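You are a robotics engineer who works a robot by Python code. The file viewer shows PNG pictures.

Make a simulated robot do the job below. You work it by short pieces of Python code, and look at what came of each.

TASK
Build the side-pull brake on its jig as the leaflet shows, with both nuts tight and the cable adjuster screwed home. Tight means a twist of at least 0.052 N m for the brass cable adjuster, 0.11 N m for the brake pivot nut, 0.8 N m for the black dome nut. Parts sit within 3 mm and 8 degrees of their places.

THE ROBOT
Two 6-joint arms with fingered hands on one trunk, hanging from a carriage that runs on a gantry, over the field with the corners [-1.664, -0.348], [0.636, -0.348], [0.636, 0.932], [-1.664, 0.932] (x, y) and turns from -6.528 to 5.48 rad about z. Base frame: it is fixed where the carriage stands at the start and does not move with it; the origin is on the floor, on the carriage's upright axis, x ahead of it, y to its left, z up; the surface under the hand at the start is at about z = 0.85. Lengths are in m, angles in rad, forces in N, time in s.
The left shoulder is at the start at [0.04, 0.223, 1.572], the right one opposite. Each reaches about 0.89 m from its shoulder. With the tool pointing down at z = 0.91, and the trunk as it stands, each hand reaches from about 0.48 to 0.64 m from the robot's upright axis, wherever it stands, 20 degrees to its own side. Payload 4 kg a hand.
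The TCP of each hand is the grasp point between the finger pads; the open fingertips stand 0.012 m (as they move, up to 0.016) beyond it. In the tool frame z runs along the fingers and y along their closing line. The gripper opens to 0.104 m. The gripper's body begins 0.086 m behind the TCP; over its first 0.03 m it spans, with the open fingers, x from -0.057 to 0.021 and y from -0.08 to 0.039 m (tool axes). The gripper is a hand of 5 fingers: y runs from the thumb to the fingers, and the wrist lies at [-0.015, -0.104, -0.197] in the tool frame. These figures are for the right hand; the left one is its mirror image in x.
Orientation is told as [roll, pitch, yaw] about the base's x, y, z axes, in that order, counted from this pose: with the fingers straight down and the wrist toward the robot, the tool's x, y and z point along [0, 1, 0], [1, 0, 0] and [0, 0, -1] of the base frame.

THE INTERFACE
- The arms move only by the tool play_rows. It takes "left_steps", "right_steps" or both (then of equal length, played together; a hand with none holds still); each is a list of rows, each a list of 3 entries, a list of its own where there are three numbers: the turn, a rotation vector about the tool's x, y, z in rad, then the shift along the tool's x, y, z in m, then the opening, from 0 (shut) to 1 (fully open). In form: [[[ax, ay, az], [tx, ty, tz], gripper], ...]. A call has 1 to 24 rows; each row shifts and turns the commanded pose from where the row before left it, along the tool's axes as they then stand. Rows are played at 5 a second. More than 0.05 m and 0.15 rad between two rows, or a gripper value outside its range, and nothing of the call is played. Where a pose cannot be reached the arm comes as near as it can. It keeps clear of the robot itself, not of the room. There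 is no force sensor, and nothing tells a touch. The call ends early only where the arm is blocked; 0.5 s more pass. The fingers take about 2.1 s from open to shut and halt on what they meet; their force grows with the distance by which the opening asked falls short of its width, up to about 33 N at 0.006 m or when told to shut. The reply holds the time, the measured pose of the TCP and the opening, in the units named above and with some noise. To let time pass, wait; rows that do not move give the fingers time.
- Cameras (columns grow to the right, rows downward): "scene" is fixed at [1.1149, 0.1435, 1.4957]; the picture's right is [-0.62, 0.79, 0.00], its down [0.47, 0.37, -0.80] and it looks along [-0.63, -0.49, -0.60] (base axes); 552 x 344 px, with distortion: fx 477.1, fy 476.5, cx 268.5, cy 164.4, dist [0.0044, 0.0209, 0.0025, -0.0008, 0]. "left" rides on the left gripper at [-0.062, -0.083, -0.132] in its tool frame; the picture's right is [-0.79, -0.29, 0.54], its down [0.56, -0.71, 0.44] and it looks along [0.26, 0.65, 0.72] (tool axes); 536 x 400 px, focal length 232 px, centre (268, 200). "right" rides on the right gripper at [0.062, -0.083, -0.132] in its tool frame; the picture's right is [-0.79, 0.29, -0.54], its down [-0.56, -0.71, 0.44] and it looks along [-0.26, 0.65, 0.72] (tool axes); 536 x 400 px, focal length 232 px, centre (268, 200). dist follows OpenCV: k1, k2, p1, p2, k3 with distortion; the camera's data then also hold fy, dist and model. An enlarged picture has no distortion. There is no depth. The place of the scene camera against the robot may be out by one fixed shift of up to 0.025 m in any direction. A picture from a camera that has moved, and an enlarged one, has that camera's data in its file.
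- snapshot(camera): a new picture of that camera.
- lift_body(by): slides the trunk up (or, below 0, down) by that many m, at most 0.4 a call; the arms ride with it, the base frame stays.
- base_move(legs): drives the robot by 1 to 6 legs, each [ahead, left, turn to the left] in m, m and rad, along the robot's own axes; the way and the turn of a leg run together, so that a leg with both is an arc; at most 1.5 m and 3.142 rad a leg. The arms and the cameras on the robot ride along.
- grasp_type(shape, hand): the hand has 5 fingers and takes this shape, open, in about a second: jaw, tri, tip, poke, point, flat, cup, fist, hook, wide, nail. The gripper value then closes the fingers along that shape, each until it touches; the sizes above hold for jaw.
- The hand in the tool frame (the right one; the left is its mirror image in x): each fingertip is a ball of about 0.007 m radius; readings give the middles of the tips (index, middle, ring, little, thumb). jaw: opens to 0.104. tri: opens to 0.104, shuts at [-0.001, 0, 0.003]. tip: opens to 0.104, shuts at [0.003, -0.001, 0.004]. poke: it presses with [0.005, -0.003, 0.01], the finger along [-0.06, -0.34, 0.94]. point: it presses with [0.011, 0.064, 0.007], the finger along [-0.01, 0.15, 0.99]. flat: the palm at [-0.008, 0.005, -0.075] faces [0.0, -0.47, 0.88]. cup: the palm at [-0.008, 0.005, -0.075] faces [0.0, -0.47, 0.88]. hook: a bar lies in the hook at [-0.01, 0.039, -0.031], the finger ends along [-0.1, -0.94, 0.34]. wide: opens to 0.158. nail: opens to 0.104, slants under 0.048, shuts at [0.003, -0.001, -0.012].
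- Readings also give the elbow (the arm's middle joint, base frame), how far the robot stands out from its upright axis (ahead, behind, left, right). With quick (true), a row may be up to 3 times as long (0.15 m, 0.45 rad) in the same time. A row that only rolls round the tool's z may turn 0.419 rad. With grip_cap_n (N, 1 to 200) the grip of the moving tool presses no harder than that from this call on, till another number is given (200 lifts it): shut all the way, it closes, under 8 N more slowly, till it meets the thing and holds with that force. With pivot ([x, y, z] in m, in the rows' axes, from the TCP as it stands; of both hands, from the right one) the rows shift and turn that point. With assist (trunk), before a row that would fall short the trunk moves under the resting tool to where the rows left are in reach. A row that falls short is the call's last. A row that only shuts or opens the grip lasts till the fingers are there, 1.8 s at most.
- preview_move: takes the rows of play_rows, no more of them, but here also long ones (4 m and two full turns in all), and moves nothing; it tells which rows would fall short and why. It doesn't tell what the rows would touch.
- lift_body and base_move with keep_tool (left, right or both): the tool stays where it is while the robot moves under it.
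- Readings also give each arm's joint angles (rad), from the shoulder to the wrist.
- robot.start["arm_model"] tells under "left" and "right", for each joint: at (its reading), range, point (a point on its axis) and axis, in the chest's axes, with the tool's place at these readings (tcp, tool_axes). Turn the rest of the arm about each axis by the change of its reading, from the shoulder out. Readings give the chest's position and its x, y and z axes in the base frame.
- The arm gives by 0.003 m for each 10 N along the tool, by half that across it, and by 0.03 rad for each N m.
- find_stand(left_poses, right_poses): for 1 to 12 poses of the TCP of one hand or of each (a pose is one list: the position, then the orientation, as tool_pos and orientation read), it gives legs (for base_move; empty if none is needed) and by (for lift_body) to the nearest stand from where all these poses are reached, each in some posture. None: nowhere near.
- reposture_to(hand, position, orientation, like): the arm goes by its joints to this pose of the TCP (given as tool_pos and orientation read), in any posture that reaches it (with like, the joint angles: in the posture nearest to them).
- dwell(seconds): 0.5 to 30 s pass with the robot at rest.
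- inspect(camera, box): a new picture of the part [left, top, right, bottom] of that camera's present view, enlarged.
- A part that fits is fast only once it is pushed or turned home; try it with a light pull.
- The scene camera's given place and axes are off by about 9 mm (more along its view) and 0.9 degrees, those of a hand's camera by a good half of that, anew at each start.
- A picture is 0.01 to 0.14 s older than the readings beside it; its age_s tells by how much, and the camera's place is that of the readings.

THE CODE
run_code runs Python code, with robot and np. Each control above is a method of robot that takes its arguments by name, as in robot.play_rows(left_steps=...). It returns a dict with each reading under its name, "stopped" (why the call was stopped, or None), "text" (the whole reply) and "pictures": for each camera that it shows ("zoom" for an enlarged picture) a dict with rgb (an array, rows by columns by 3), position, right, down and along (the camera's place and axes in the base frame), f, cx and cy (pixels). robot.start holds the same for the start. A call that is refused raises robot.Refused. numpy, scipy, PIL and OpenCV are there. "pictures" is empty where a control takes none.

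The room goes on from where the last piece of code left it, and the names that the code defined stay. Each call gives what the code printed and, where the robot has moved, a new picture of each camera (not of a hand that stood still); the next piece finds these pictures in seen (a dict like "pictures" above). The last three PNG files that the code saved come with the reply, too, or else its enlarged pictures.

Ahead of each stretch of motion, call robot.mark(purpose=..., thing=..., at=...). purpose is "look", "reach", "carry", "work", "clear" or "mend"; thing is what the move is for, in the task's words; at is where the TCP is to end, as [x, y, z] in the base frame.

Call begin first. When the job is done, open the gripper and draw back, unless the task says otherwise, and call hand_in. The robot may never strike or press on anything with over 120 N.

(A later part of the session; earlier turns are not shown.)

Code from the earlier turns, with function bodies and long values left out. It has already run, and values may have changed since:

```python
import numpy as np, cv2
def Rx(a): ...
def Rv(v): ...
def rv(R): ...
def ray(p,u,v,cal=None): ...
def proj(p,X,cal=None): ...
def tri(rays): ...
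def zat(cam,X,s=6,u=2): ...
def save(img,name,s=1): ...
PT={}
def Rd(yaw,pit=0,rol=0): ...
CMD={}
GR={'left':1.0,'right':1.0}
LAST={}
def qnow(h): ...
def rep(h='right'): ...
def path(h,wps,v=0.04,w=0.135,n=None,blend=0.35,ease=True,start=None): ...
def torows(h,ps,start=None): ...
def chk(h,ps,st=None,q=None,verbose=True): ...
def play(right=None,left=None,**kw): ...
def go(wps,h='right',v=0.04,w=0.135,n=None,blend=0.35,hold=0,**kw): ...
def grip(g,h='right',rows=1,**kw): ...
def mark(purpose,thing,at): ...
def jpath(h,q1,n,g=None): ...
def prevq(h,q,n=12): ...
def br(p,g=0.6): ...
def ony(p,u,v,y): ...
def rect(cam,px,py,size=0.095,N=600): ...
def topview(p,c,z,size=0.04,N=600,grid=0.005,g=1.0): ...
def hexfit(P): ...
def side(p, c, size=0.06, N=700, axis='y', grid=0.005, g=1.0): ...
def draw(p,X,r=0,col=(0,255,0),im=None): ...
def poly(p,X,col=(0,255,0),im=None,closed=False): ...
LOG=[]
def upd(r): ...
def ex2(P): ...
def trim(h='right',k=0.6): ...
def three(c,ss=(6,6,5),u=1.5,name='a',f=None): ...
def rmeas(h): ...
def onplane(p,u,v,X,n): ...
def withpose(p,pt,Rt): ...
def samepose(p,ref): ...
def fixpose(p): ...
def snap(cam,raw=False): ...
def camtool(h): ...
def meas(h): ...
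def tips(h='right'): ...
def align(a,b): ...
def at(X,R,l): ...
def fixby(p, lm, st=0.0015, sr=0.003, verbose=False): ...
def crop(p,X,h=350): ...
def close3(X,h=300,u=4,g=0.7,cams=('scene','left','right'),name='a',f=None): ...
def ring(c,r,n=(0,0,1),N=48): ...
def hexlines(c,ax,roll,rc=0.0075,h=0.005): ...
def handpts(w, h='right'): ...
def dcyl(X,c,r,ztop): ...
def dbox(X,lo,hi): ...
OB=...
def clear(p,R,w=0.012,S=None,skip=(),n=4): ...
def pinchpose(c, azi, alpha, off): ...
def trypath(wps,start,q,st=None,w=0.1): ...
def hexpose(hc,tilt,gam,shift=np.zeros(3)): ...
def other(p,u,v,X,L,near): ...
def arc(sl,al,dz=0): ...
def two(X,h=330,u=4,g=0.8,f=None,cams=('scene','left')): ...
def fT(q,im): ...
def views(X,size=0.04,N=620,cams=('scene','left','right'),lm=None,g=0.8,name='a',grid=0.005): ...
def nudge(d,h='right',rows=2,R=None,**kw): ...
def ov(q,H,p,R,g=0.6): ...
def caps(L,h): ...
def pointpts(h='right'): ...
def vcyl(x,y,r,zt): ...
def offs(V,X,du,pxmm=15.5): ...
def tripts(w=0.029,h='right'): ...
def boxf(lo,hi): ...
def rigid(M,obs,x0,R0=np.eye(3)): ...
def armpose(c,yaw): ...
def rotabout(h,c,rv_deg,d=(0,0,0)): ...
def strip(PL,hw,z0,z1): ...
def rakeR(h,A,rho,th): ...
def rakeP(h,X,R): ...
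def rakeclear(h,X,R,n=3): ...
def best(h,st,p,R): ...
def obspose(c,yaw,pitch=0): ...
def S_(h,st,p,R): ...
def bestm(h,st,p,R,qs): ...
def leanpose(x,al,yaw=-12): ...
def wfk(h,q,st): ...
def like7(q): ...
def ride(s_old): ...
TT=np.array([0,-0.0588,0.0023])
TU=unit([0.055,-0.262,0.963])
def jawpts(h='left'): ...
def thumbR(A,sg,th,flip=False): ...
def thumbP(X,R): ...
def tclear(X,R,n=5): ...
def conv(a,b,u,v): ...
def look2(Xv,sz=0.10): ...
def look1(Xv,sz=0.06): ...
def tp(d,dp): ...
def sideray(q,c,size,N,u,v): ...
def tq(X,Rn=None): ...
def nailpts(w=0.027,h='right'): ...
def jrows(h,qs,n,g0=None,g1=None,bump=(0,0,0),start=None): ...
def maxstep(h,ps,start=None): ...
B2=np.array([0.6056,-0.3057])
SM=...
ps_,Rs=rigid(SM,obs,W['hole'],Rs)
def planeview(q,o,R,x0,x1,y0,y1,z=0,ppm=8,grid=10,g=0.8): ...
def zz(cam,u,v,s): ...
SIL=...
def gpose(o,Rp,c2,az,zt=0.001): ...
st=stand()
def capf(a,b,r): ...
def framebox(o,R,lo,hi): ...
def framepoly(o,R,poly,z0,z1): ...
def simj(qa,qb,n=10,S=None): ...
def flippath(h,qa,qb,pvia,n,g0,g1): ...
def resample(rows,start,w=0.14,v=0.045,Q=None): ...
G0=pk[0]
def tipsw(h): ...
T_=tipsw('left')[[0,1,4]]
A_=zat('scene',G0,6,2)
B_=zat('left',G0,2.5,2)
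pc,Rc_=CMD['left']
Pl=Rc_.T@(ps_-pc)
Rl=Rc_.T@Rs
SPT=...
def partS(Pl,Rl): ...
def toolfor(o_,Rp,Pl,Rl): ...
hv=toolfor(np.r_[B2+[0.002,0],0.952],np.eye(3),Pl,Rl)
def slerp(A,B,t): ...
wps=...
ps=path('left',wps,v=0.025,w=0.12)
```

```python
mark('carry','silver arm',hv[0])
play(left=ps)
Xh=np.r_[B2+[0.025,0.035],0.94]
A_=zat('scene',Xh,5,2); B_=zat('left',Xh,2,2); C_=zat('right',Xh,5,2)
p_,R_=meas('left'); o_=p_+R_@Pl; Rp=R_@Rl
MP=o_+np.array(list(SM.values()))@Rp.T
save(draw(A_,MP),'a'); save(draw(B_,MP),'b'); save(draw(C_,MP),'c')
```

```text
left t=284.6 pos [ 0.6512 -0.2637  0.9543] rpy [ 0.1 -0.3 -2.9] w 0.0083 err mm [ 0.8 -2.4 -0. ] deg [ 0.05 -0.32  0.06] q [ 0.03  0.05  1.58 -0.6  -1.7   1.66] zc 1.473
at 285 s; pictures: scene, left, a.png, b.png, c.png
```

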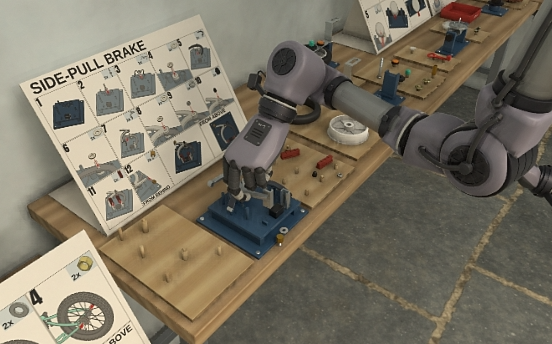

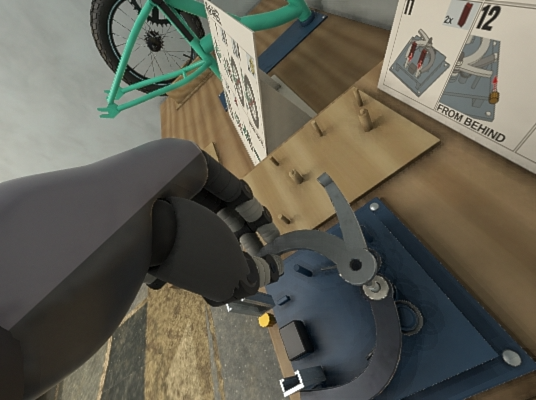

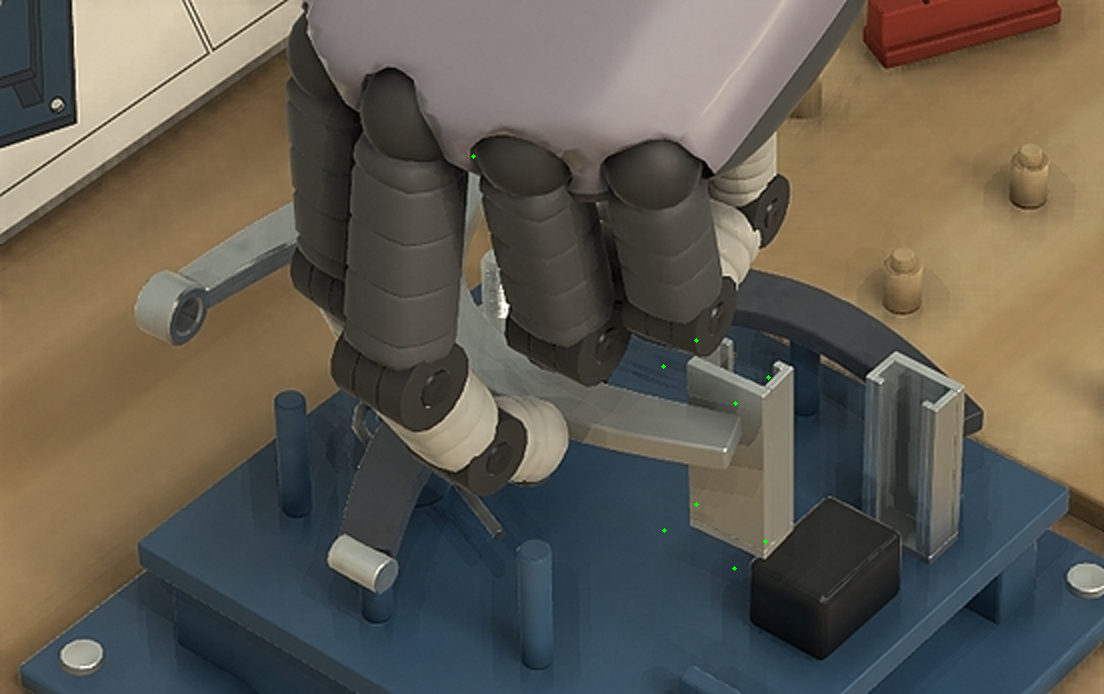

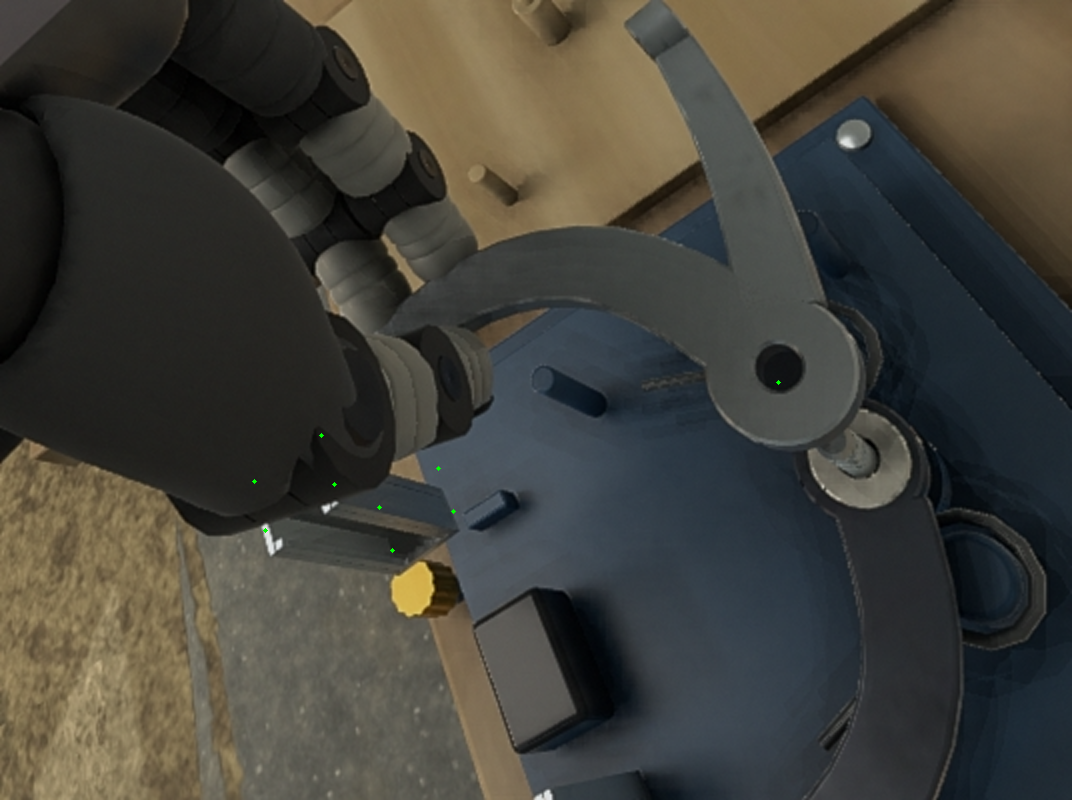

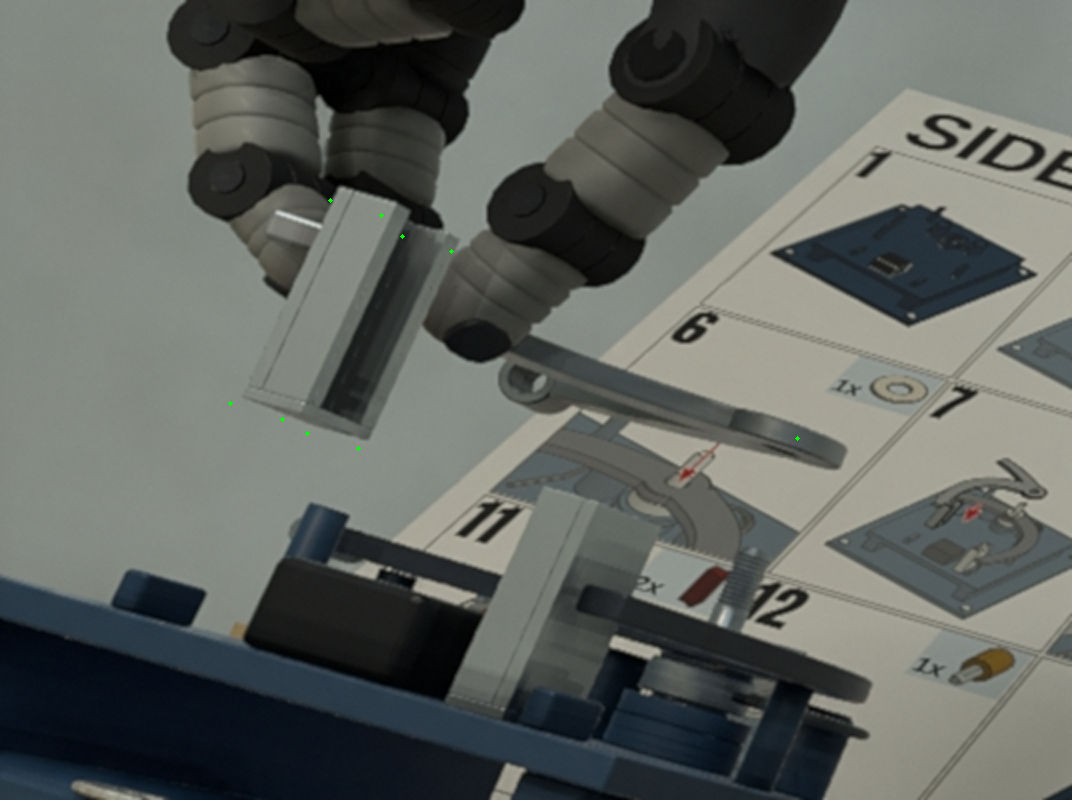

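```python
print(proj(B_,np.array([PT[k] for k in ('pinC','rivBL','adjtop','BOLT')])))
Bf=fixby(B_,[(544,378,'pinC'),(854,131,'rivBL'),(414,590,'adjtop')],verbose=True)
obs=[(A_,'tbp',(766,394)),(A_,'tfp',(794,367)),(A_,'tbm',(688,360)),(A_,'bbp',(766,559)),(A_,'bbm',(690,527)),
(C_,'tbp',(339,186)),(C_,'tfp',(391,201)),(C_,'tfm',(459,238)),(C_,'bbp',(243,397)),(C_,'bfp',(297,414)),(C_,'bfm',(367,440)),
(Bf,'hole',(780,367)),(Bf,'bfm',(459,532)),(Bf,'tfp',(272,555))]
o1,R1=rigid(SM,obs,o_)
ey=tri([ray(A_,187,316),ray(C_,522,381)]); print(ey,(R1.T@(ey[0]-o1)*1000).round(1))
save(side(C_,o1+[0.02,0.02,-0.01],0.12,1000,'v',g=0.8),'a')
```

```text
[[532.0012 381.2437]
 [847.7539 136.1867]
 [401.1035 590.9624]
 [819.3751 442.3872]]
fix [ 0.0041  0.0009 -0.0054 -0.      0.0018  0.0013] [-0.1  0.   0.3  0.2 -0.3 -0.3]
pos [ 0.6102 -0.3066  0.953 ] rot deg [0.45 0.79 3.7 ] res [-0.4 -0.  -0.2 -0.2 -0.1  0.1 -0.2 -0.3  0.2 -0.7 -0.1  0.7  0.4  0.9 -0.3  0.6 -0.2 -0.1  0.1 -0.3 -0.1  0.  -0.8  0.2 -0.4 -0.1 -0.8  0.1]
(array([ 0.6727, -0.3192,  0.9487]), array([0.0004, 0.0004])) [ 61.6 -16.6  -3.3]
at 285 s; pictures: a.png
```

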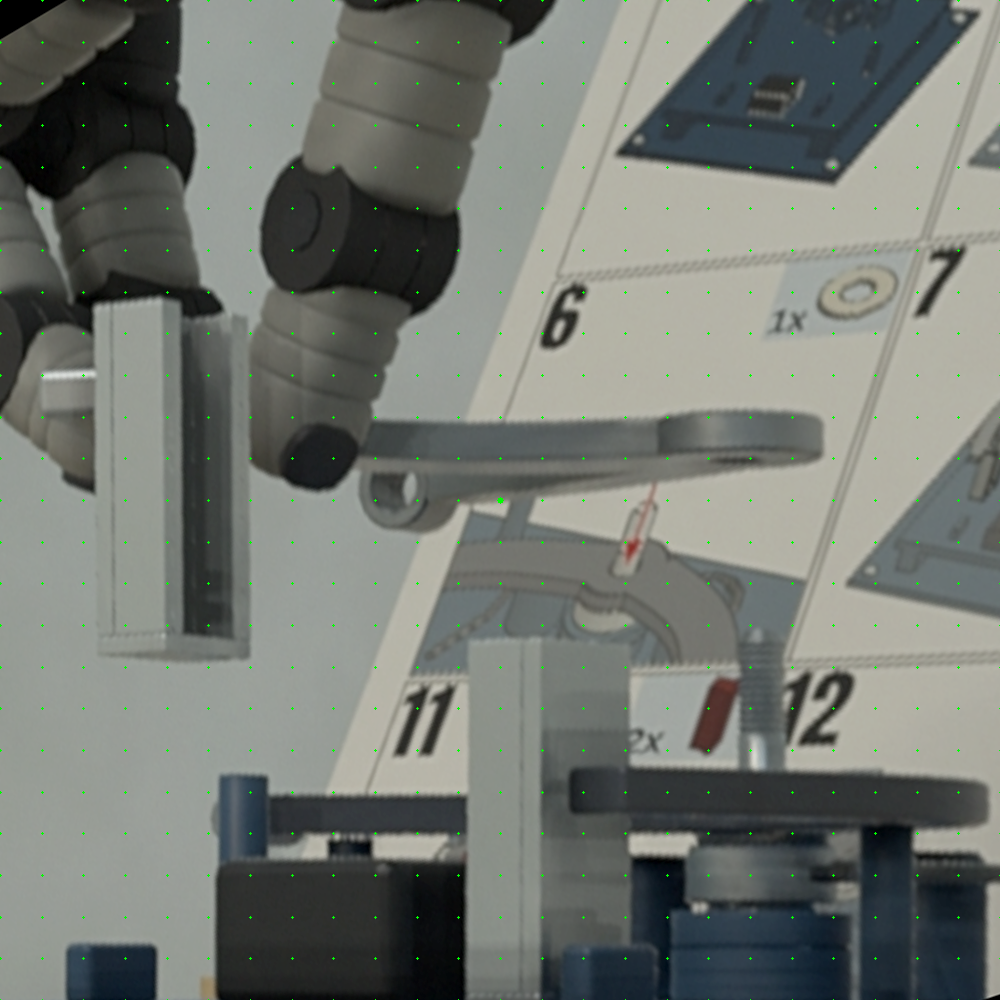

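```python
tgt=np.r_[B2,0.9368]
p_,R_=rotabout('left',o1,[-0.45,-0.79,-2.3],(tgt-o1)*1000)
go([(p_,R_,0)],h='left',v=0.008)
X=np.r_[B2,0.930]
V=views(X)
```

```text
left t=285.8 pos [ 0.6469 -0.2621  0.9381] rpy [-0.5 -0.8 -5.2] w 0.0083 err mm [-0.5  0.  -0.3] deg [-0.09  0.    0.13] q [ 0.01  0.03  1.54 -0.63 -1.62  1.67] zc 1.473
at 286 s; pictures: scene, left, a.png
```

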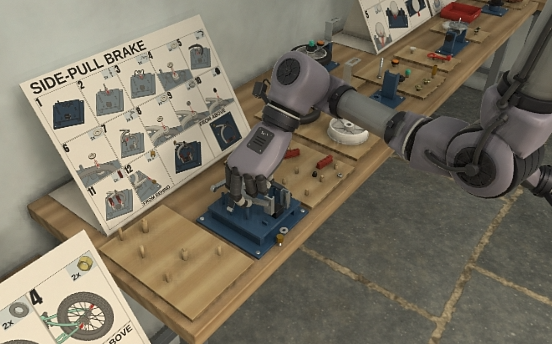

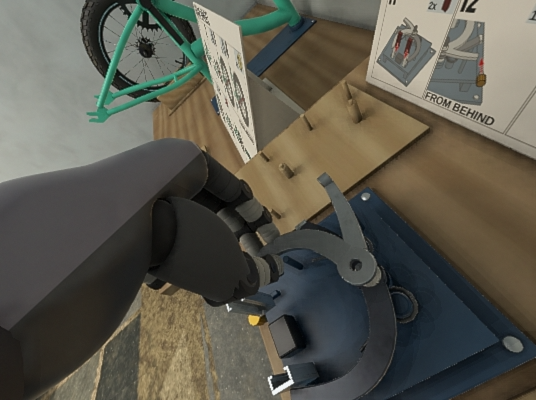

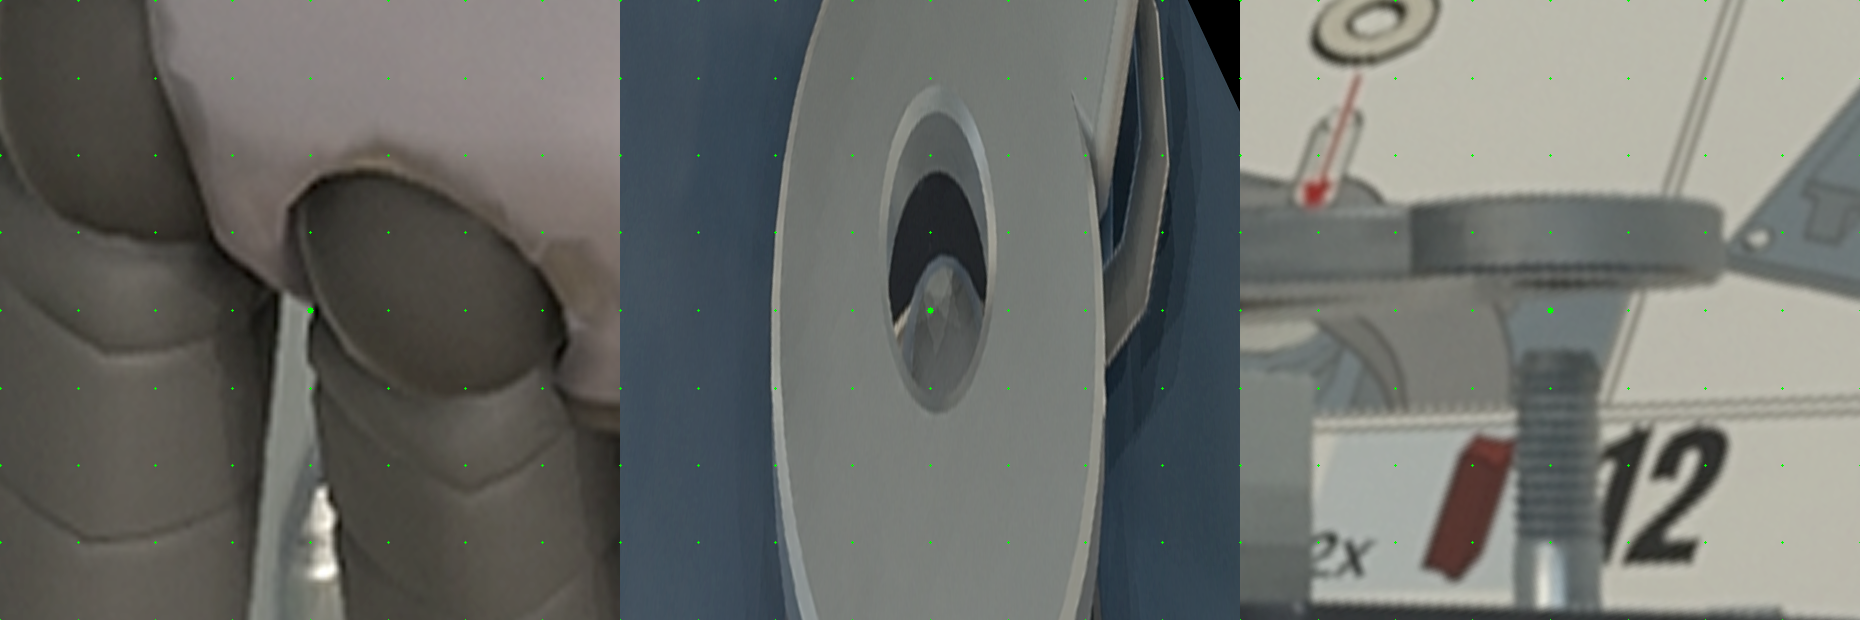

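```python
nudge([0.7,0.15,-3.3],'left')
V=views(X)
```

```text
left t=286.3 pos [ 0.6478 -0.262   0.9346] rpy [-0.5 -0.9 -5.1] w 0.0083 err mm [-0.4 -0.1 -0.4] deg [-0.07 -0.03  0.24] q [ 0.01  0.03  1.53 -0.62 -1.61  1.68] zc 1.473
at 286 s; pictures: scene, left, a.png
```

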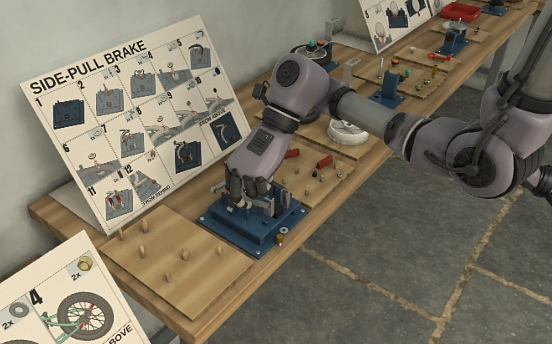

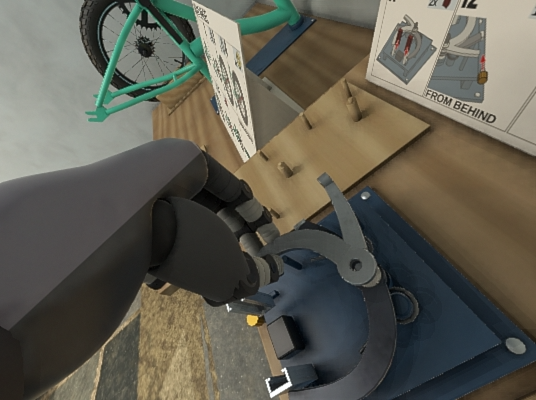

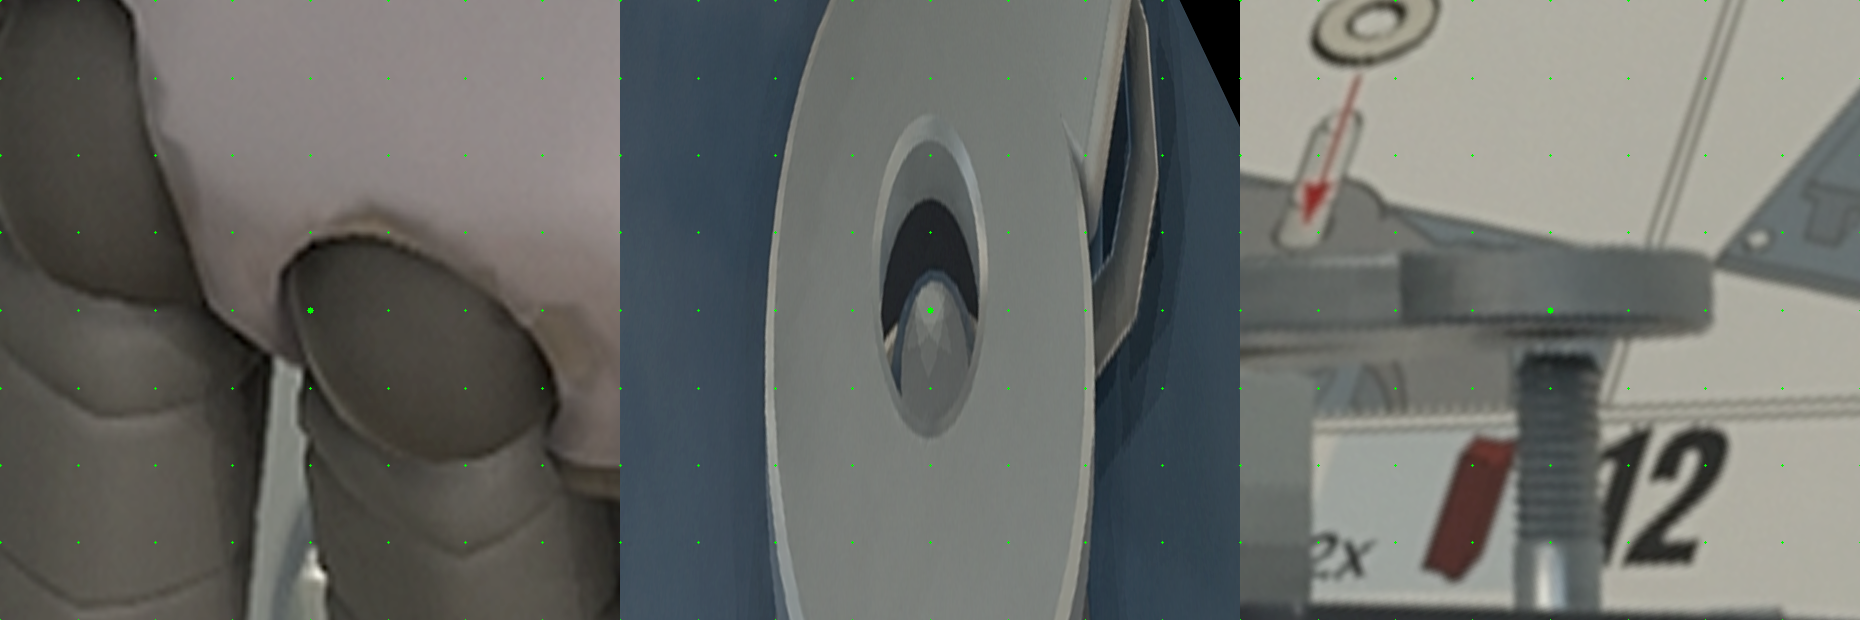

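```python
pc,Rc_=CMD['left']
play(left=[(pc+np.array([0,-0.1,-d])*0.001,Rc_,0) for d in (2,4.5,8,11)])
Xh=np.r_[B2+[0.025,0.05],0.905]
A_=zat('scene',Xh,5,2); B_=zat('left',Xh,2,2); C_=zat('right',Xh,5,2)
save(A_['rgb'],'a'); save(br(B_,0.8),'b'); save(side(C_,Xh,0.13,1000,'v',g=0.8),'c')
```

```text
left t=287.4 pos [ 0.6481 -0.2638  0.9228] rpy [-0.4 -0.9 -5. ] w 0.0075 err mm [-0.1 -1.8 -1.3] deg [-0.04 -0.07  0.26] q [ 0.02  0.03  1.49 -0.62 -1.58  1.7 ] zc 1.473
at 287 s; pictures: scene, left, a.png, b.png, c.png
```

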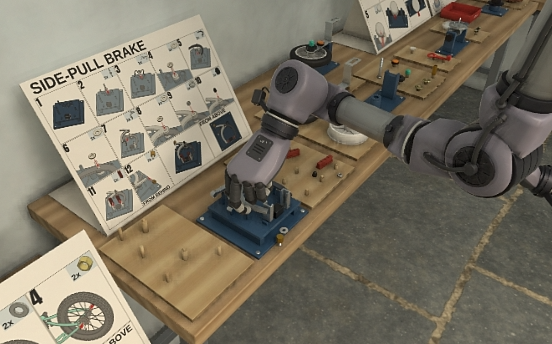

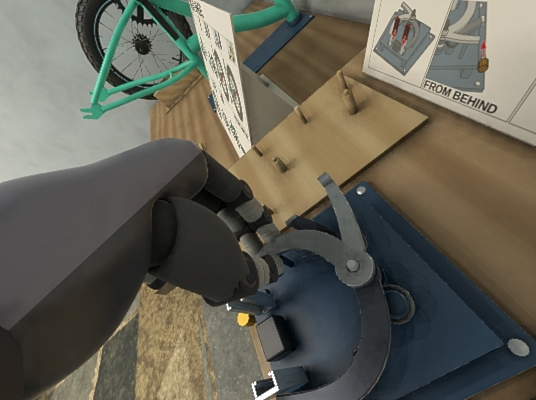

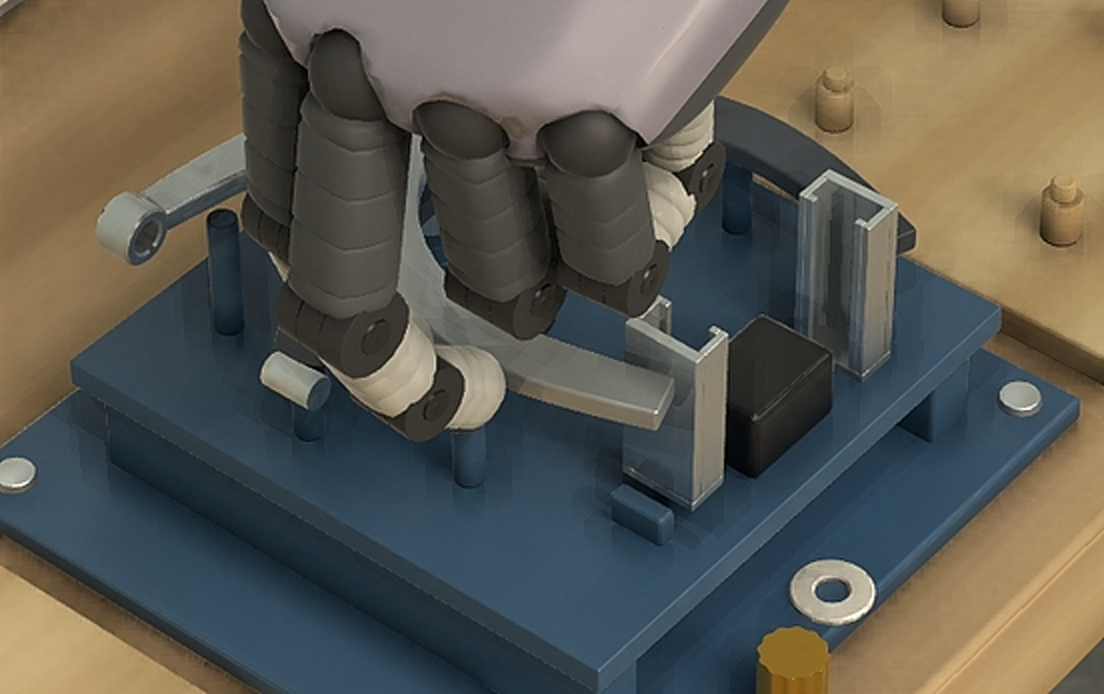

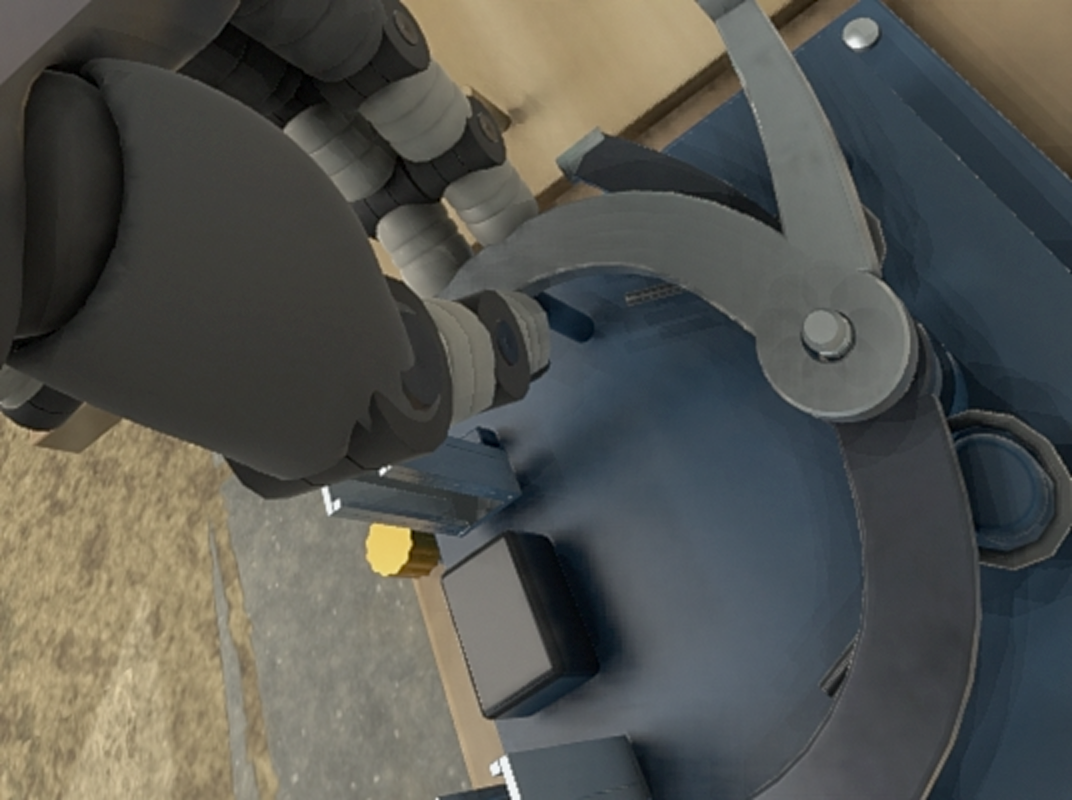

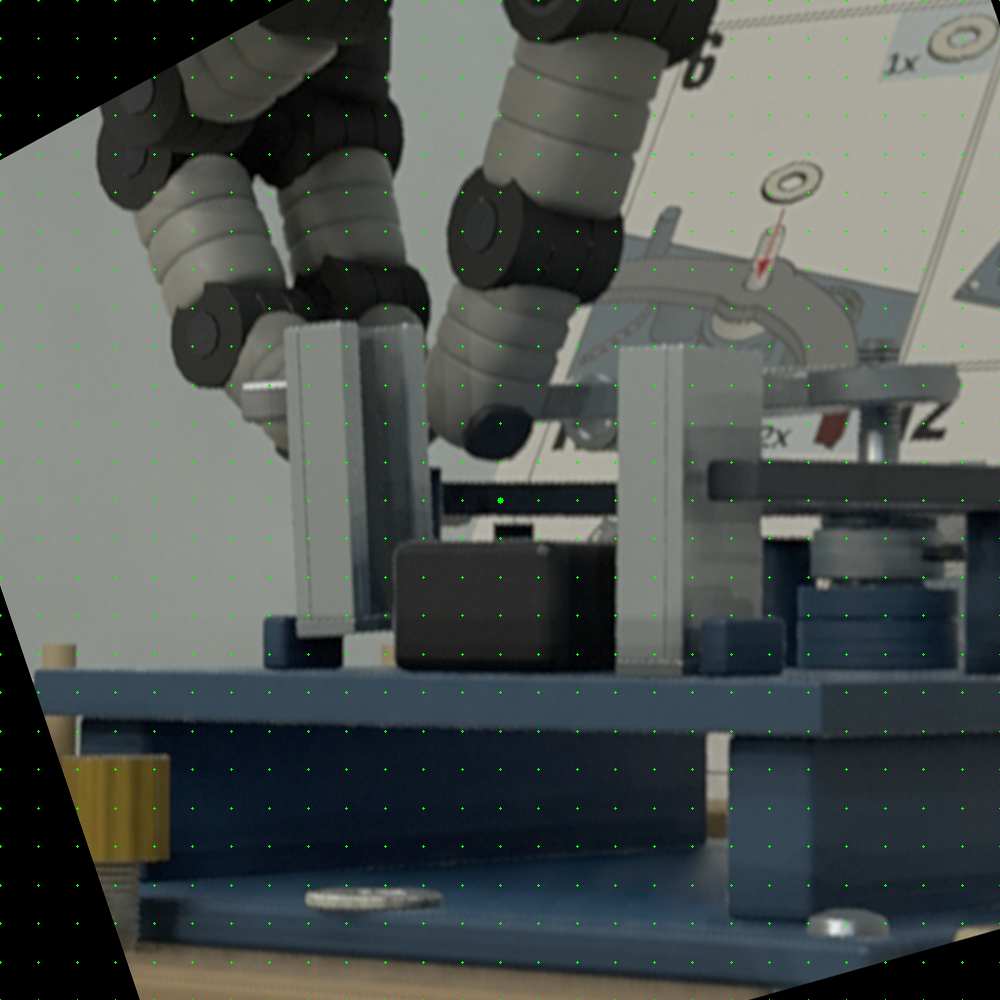

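```python
Bf=fixby(B_,[(861,33,'rivBL'),(389,551,'adjtop'),(820,324,'BOLT')],verbose=True)
def sideobs(q,c,size,N,u,v):
    o,d=sideray(q,c,size,N,u,v); return tuple(proj(q,o+d*0.5))
obs=[(A_,'tbp',(698,356)),(A_,'tfp',(729,333)),(A_,'tbm',(626,321)),(A_,'bbp',(695,511)),(A_,'bbm',(623,476)),(A_,'bfp',(724,484)),
(Bf,'hole',(828,333))]+[(C_,k,sideobs(C_,Xh,0.13,1000,*uv)) for k,uv in (('tbp',(284,325)),('tfp',(341,321)),('tfm',(422,322)),('bbp',(297,637)),('bfp',(355,634)))]
o1,R1=rigid(SM,obs,np.r_[B2,0.923])
```

```text
fix [ 0.0032 -0.0009 -0.0053 -0.0002  0.0008  0.0006] [ 0.2  0.1 -0.3 -0.3  0.1  0.2]
pos [ 0.6062 -0.305   0.9227] rot deg [-1.5   1.08  1.18] res [-0.1  0.7 -0.1 -0.2  0.   0.1 -0.2  0.1  0.3 -0.5 -0.  -0.1 -0.5  0.1  0.3  0.5  0.   0.4 -0.2  0.6  0.3 -0.7 -0.3 -0.6]
at 287 s; pictures: none, as the robot has not moved
```

```python
pc,Rc_=CMD['left']
rows=[]
for t,dz in ((0.6,0),(1,-1.5),(1,-4),(1,-6.3)):
    p_,R_=rotabout('left',o1,np.array([1.5,-1.1,-1.0])*t,(0,1.0*t,dz)); rows.append((p_,R_,0))
play(left=rows)
A_=zat('scene',Xh,5,2); B_=zat('left',Xh,2,2); C_=zat('right',Xh,5,2)
save(A_['rgb'],'a'); save(side(C_,Xh,0.13,1000,'v',g=0.8),'c')
```

```text
left t=288.6 pos [ 0.6494 -0.264   0.919 ] rpy [ 1.2 -1.7 -6.5] w 0.0072 err mm [ 0.5 -2.2 -0.7] deg [-0.05  0.02 -0.15] q [ 0.03  0.03  1.46 -0.64 -1.57  1.68] zc 1.473
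at 289 s; pictures: scene, a.png, c.png
```

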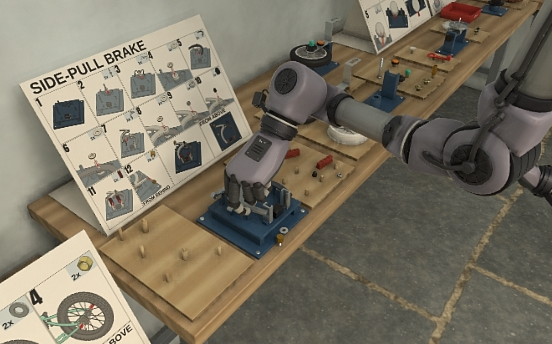

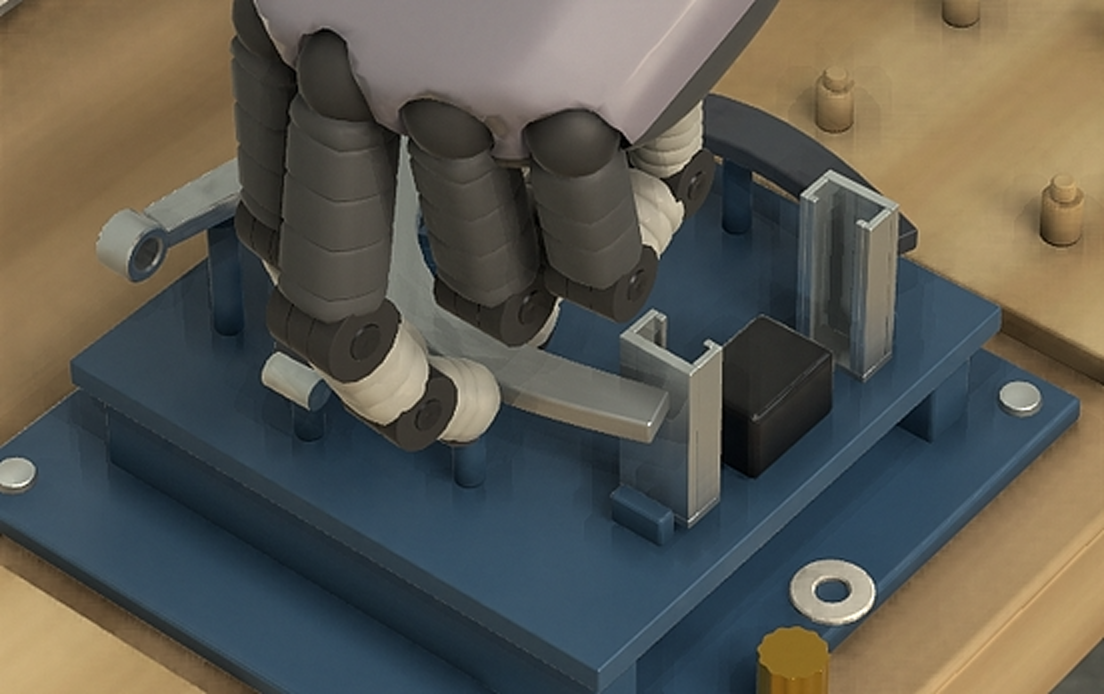

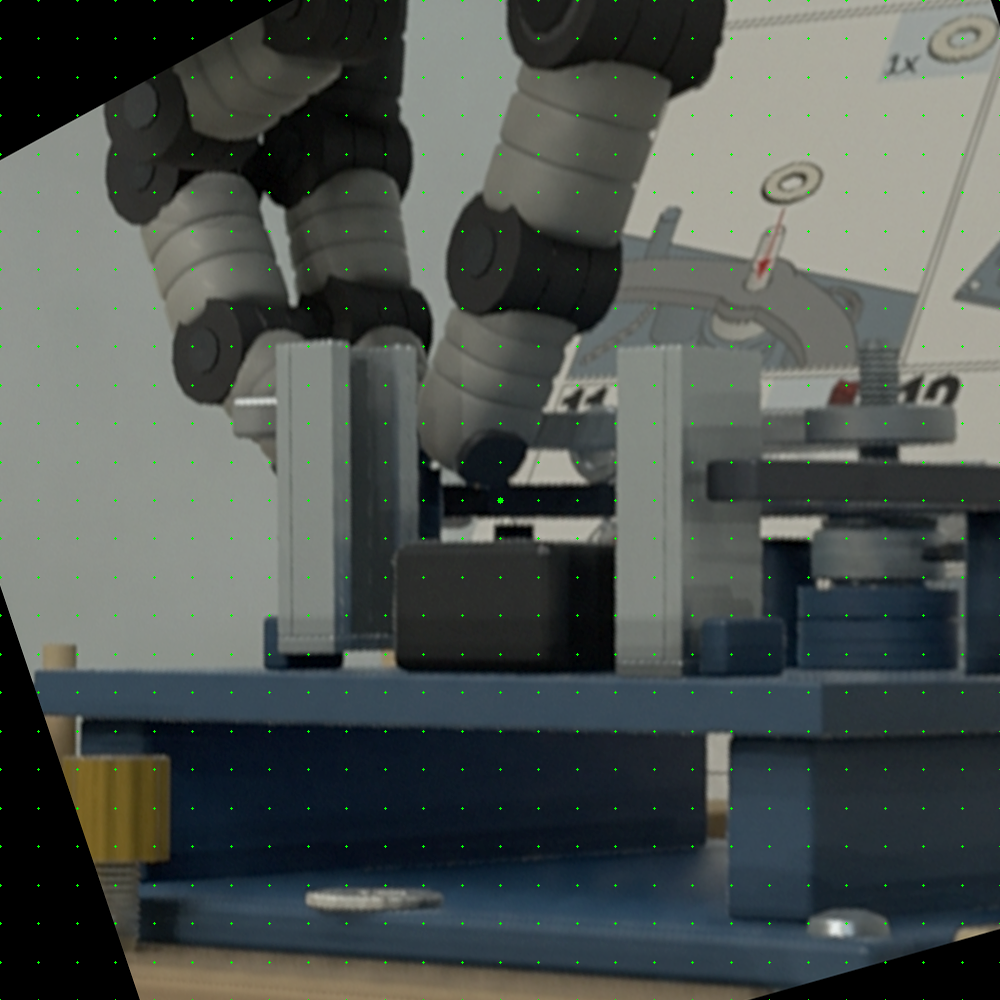

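```python
print(TT,TU)
for e_ in LOG:
    if 215<e_.get('time_s',0)<253 and 'left_tool_pos' in e_: print(e_['time_s'],e_['left_tool_pos'],np.degrees(e_['left_orientation']).round(0),e_['left_shape'],e_['left_width'],e_['left_fingertips'][4])
```

```text
[ 0.     -0.0588  0.0023] [ 0.055  -0.2621  0.9635]
215.3 [0.5543, -0.2056, 0.8818] [ 75. -17. 170.] jaw 0.1 [-0.0002, -0.0616, 0.0002]
216.3 [0.5548, -0.1976, 0.8817] [ 75. -17. 170.] jaw 0.1006 [0.0009, -0.0638, -0.0011]
218.0 [0.5275, -0.206, 0.8812] [ 75. -17. 170.] jaw 0.0973 [0.0009, -0.0584, 0.0022]
226.5 [0.5522, -0.1984, 0.8874] [ 75. -17. 170.] jaw 0.0975 [-0.0009, -0.0576, 0.0022]
235.7 [0.5191, -0.1971, 0.882] [ 75. -17. 170.] jaw 0.0925 [0.0001, -0.0571, 0.0011]
241.4 [0.5191, -0.196, 0.8886] [ 75. -17. 170.] jaw 0.1026 [-0.0013, -0.0586, 0.0026]
244.9 [0.657, -0.2021, 1.0366] [ 112.  -76. -169.] jaw 0.1023 [-0.0013, -0.0586, 0.0026]
245.8 [0.6569, -0.2018, 1.0364] [ 112.  -75. -169.] nail 0.1009 [-0.0013, -0.0586, 0.0026]
251.1 [0.5716, -0.1967, 0.8649] [-0.  0. 12.] nail 0.0265 [-0.0011, -0.0226, -0.0126]
252.4 [0.5722, -0.1998, 0.8533] [-0.  0. 12.] nail 0.0203 [-0.0012, -0.0183, -0.0126]
at 289 s; pictures: none, as the robot has not moved
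```

```python
OB['silver']=framepoly(np.r_[B2,0.9154],np.eye(3),SIL,-5,0); OB['holderL']=framebox(np.r_[B2,0.9154],np.eye(3),(21.4,69.5,-31.7),(30.3,85.2,5.8))
qb=zat('scene',np.array([0.61,-0.207,0.857]),6,2); save(topview(qb,np.array([0.6099,-0.2068]),0.8575,0.05,700),'a')
WB=np.array([0.6099,-0.2068,0.8645]); WE=np.array([0.573,-0.2040,0.8645]); JL=jawpts('left'); TTL=TT*[-1,1,1]
q0=qnow('left')
for yaw in (15,25,35,45):
  for lean in (8,14,20):
    R_=Rx(np.radians(-lean))@Rd(yaw); p_=WB-R_@TTL; p2=WE-R_@TTL
    m,q_=bestm('left',st,p_,R_,[q0])
    print(yaw,lean,round(m,2),None if q_ is None else q_.round(2),clear(p_,R_,S=JL[1:],n=3,skip=('base',)),clear(p2,R_,S=JL[1:],n=2,skip=('base',)))
```

```text
15 8 0.22 [-0.15  0.04  1.48 -0.56 -1.54  2.16] [(-0.9, 'plate', 1), (3.6, 'table', 28), (6.1, 'boards', 18)] [(1.8, 'plate', 1), (4.1, 'table', 18)]
15 14 0.21 [-0.2   0.03  1.52 -0.59 -1.44  2.23] [(0.2, 'plate', 1), (0.4, 'table', 28), (5.2, 'boards', 18)] [(2.1, 'table', 18), (2.9, 'plate', 1)]
15 20 0.2 [-0.25  0.03  1.53 -0.63 -1.33  2.32] [(-1.7, 'table', 28), (1.3, 'plate', 1), (4.4, 'boards', 18)] [(0.1, 'table', 18), (4.0, 'plate', 1)]
25 8 0.22 [-0.12  0.04  1.48 -0.49 -1.63  2.29] [(-0.5, 'plate', 1), (3.9, 'table', 18), (9.9, 'block', 1)] [(2.2, 'plate', 1), (5.9, 'table', 18)]
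25 14 0.21 [-0.18  0.03  1.52 -0.52 -1.53  2.36] [(0.6, 'plate', 1), (0.6, 'table', 18), (11.0, 'block', 1)] [(3.0, 'table', 18), (3.3, 'plate', 1)]
25 20 0.2 [-0.23  0.02  1.54 -0.55 -1.42  2.43] [(-2.0, 'table', 18), (1.7, 'plate', 1), (12.1, 'block', 1)] [(0.8, 'table', 18), (4.4, 'plate', 1)]
35 8 0.22 [-0.1   0.04  1.47 -0.42 -1.72  2.43] [(-0.2, 'plate', 1), (10.3, 'block', 1), (11.5, 'table', 0)] [(2.6, 'plate', 1), (7.4, 'rails', 0)]
35 14 0.21 [-0.16  0.03  1.52 -0.44 -1.62  2.48] [(0.9, 'plate', 1), (11.4, 'block', 1), (11.4, 'table', 0)] [(3.7, 'plate', 1), (7.8, 'rails', 0)]
35 20 0.2 [-0.21  0.03  1.55 -0.47 -1.51  2.55] [(2.0, 'plate', 1), (11.2, 'table', 0), (12.4, 'adj', 4)] [(4.7, 'plate', 1), (8.3, 'rails', 0)]
45 8 0.21 [-0.08  0.05  1.47 -0.33 -1.8   2.57] [(0.2, 'plate', 1), (10.6, 'block', 1), (11.5, 'table', 0)] [(2.9, 'plate', 1), (7.5, 'rails', 0)]
45 14 0.22 [-0.14  0.04  1.52 -0.35 -1.7   2.62] [(1.3, 'plate', 1), (11.3, 'table', 0), (11.7, 'block', 1)] [(4.0, 'plate', 1), (7.9, 'rails', 0)]
45 20 0.21 [-0.2   0.03  1.56 -0.37 -1.59  2.68] [(2.4, 'plate', 1), (11.1, 'table', 0), (12.5, 'adj', 4)] [(5.0, 'plate', 0), (8.4, 'rails', 0)]
at 289 s; pictures: a.png
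```

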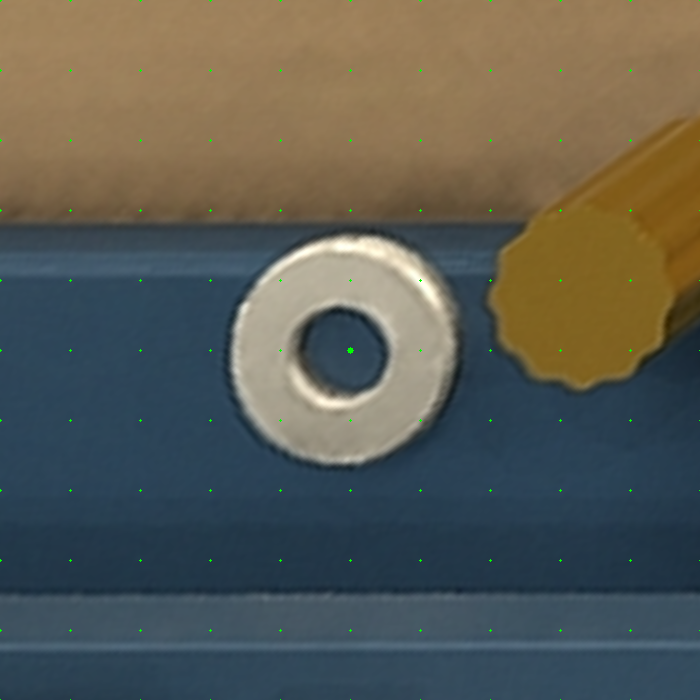

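```python
pc,Rc_=CMD['left']
RW=Rx(np.radians(-20))@Rd(35); WB=np.array([0.6092,-0.2068,0.8645])
mid=(np.array([0.655,-0.205,0.955]),slerp(Rc_,RW,0.55),0.5)
mark('clear','silver arm',mid[0])
p1=pc+[0,0,-0.0015]
rows=[(p1,Rc_,0),(p1,Rc_,0.2),(p1+[0,0,0.006],Rc_,0.21),(p1+[0,0,0.018],Rc_,0.22)]
rows+=path('left',[(p1+[0.001,0.012,0.036],slerp(Rc_,RW,0.12),0.3),mid],v=0.025,start=rows[-1])
for p_,R_,g_ in rows[3:]: print(p_.round(3),clear(p_,R_,S=tripts(g_*0.104,'left'),n=2))
print(clear(mid[0],mid[1],S=JL))
play(left=rows)
mark('reach','washer',WB-RW@TTL)
upd(robot.grasp_type(shape='nail',hand='left')); GR['left']=1.0
A_=zat('scene',Xh,5,2); C_=zat('right',Xh,5,2)
MP=np.r_[B2,0.9154]+np.array(list(SM.values()))
save(draw(A_,MP),'a'); save(side(C_,Xh,0.13,1000,'v',g=0.8),'c')
```

```text
[ 0.649 -0.262  0.936] [(14.2, 'silver', 26), (18.5, 'darkarm', 0)]
[ 0.649 -0.256  0.945] [(20.0, 'holderL', 26), (22.7, 'silver', 26)]
[ 0.651 -0.241  0.954] [(23.3, 'holderL', 26), (31.4, 'silver', 26)]
[ 0.653 -0.226  0.955] [(23.8, 'holderL', 26), (31.6, 'silver', 26)]
[ 0.654 -0.211  0.955] [(25.3, 'holderL', 26), (33.5, 'silver', 26)]
[ 0.655 -0.205  0.955] [(26.5, 'holderL', 26), (35.1, 'silver', 26)]
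[(30.8, 'holderR', 0), (37.5, 'holderL', 0), (44.5, 'darkarm', 0), (47.7, 'silver', 0)]
left t=291.8 pos [ 0.6539 -0.2074  0.9541] rpy [-9.8  3.9 16. ] w 0.05 err mm [-1.1 -2.4 -0.9] deg [-0.07  0.    0.09] q [-0.13  0.03  1.77 -0.56 -1.76  2.04] zc 1.473
at 294 s; pictures: scene, left, a.png, c.png
```

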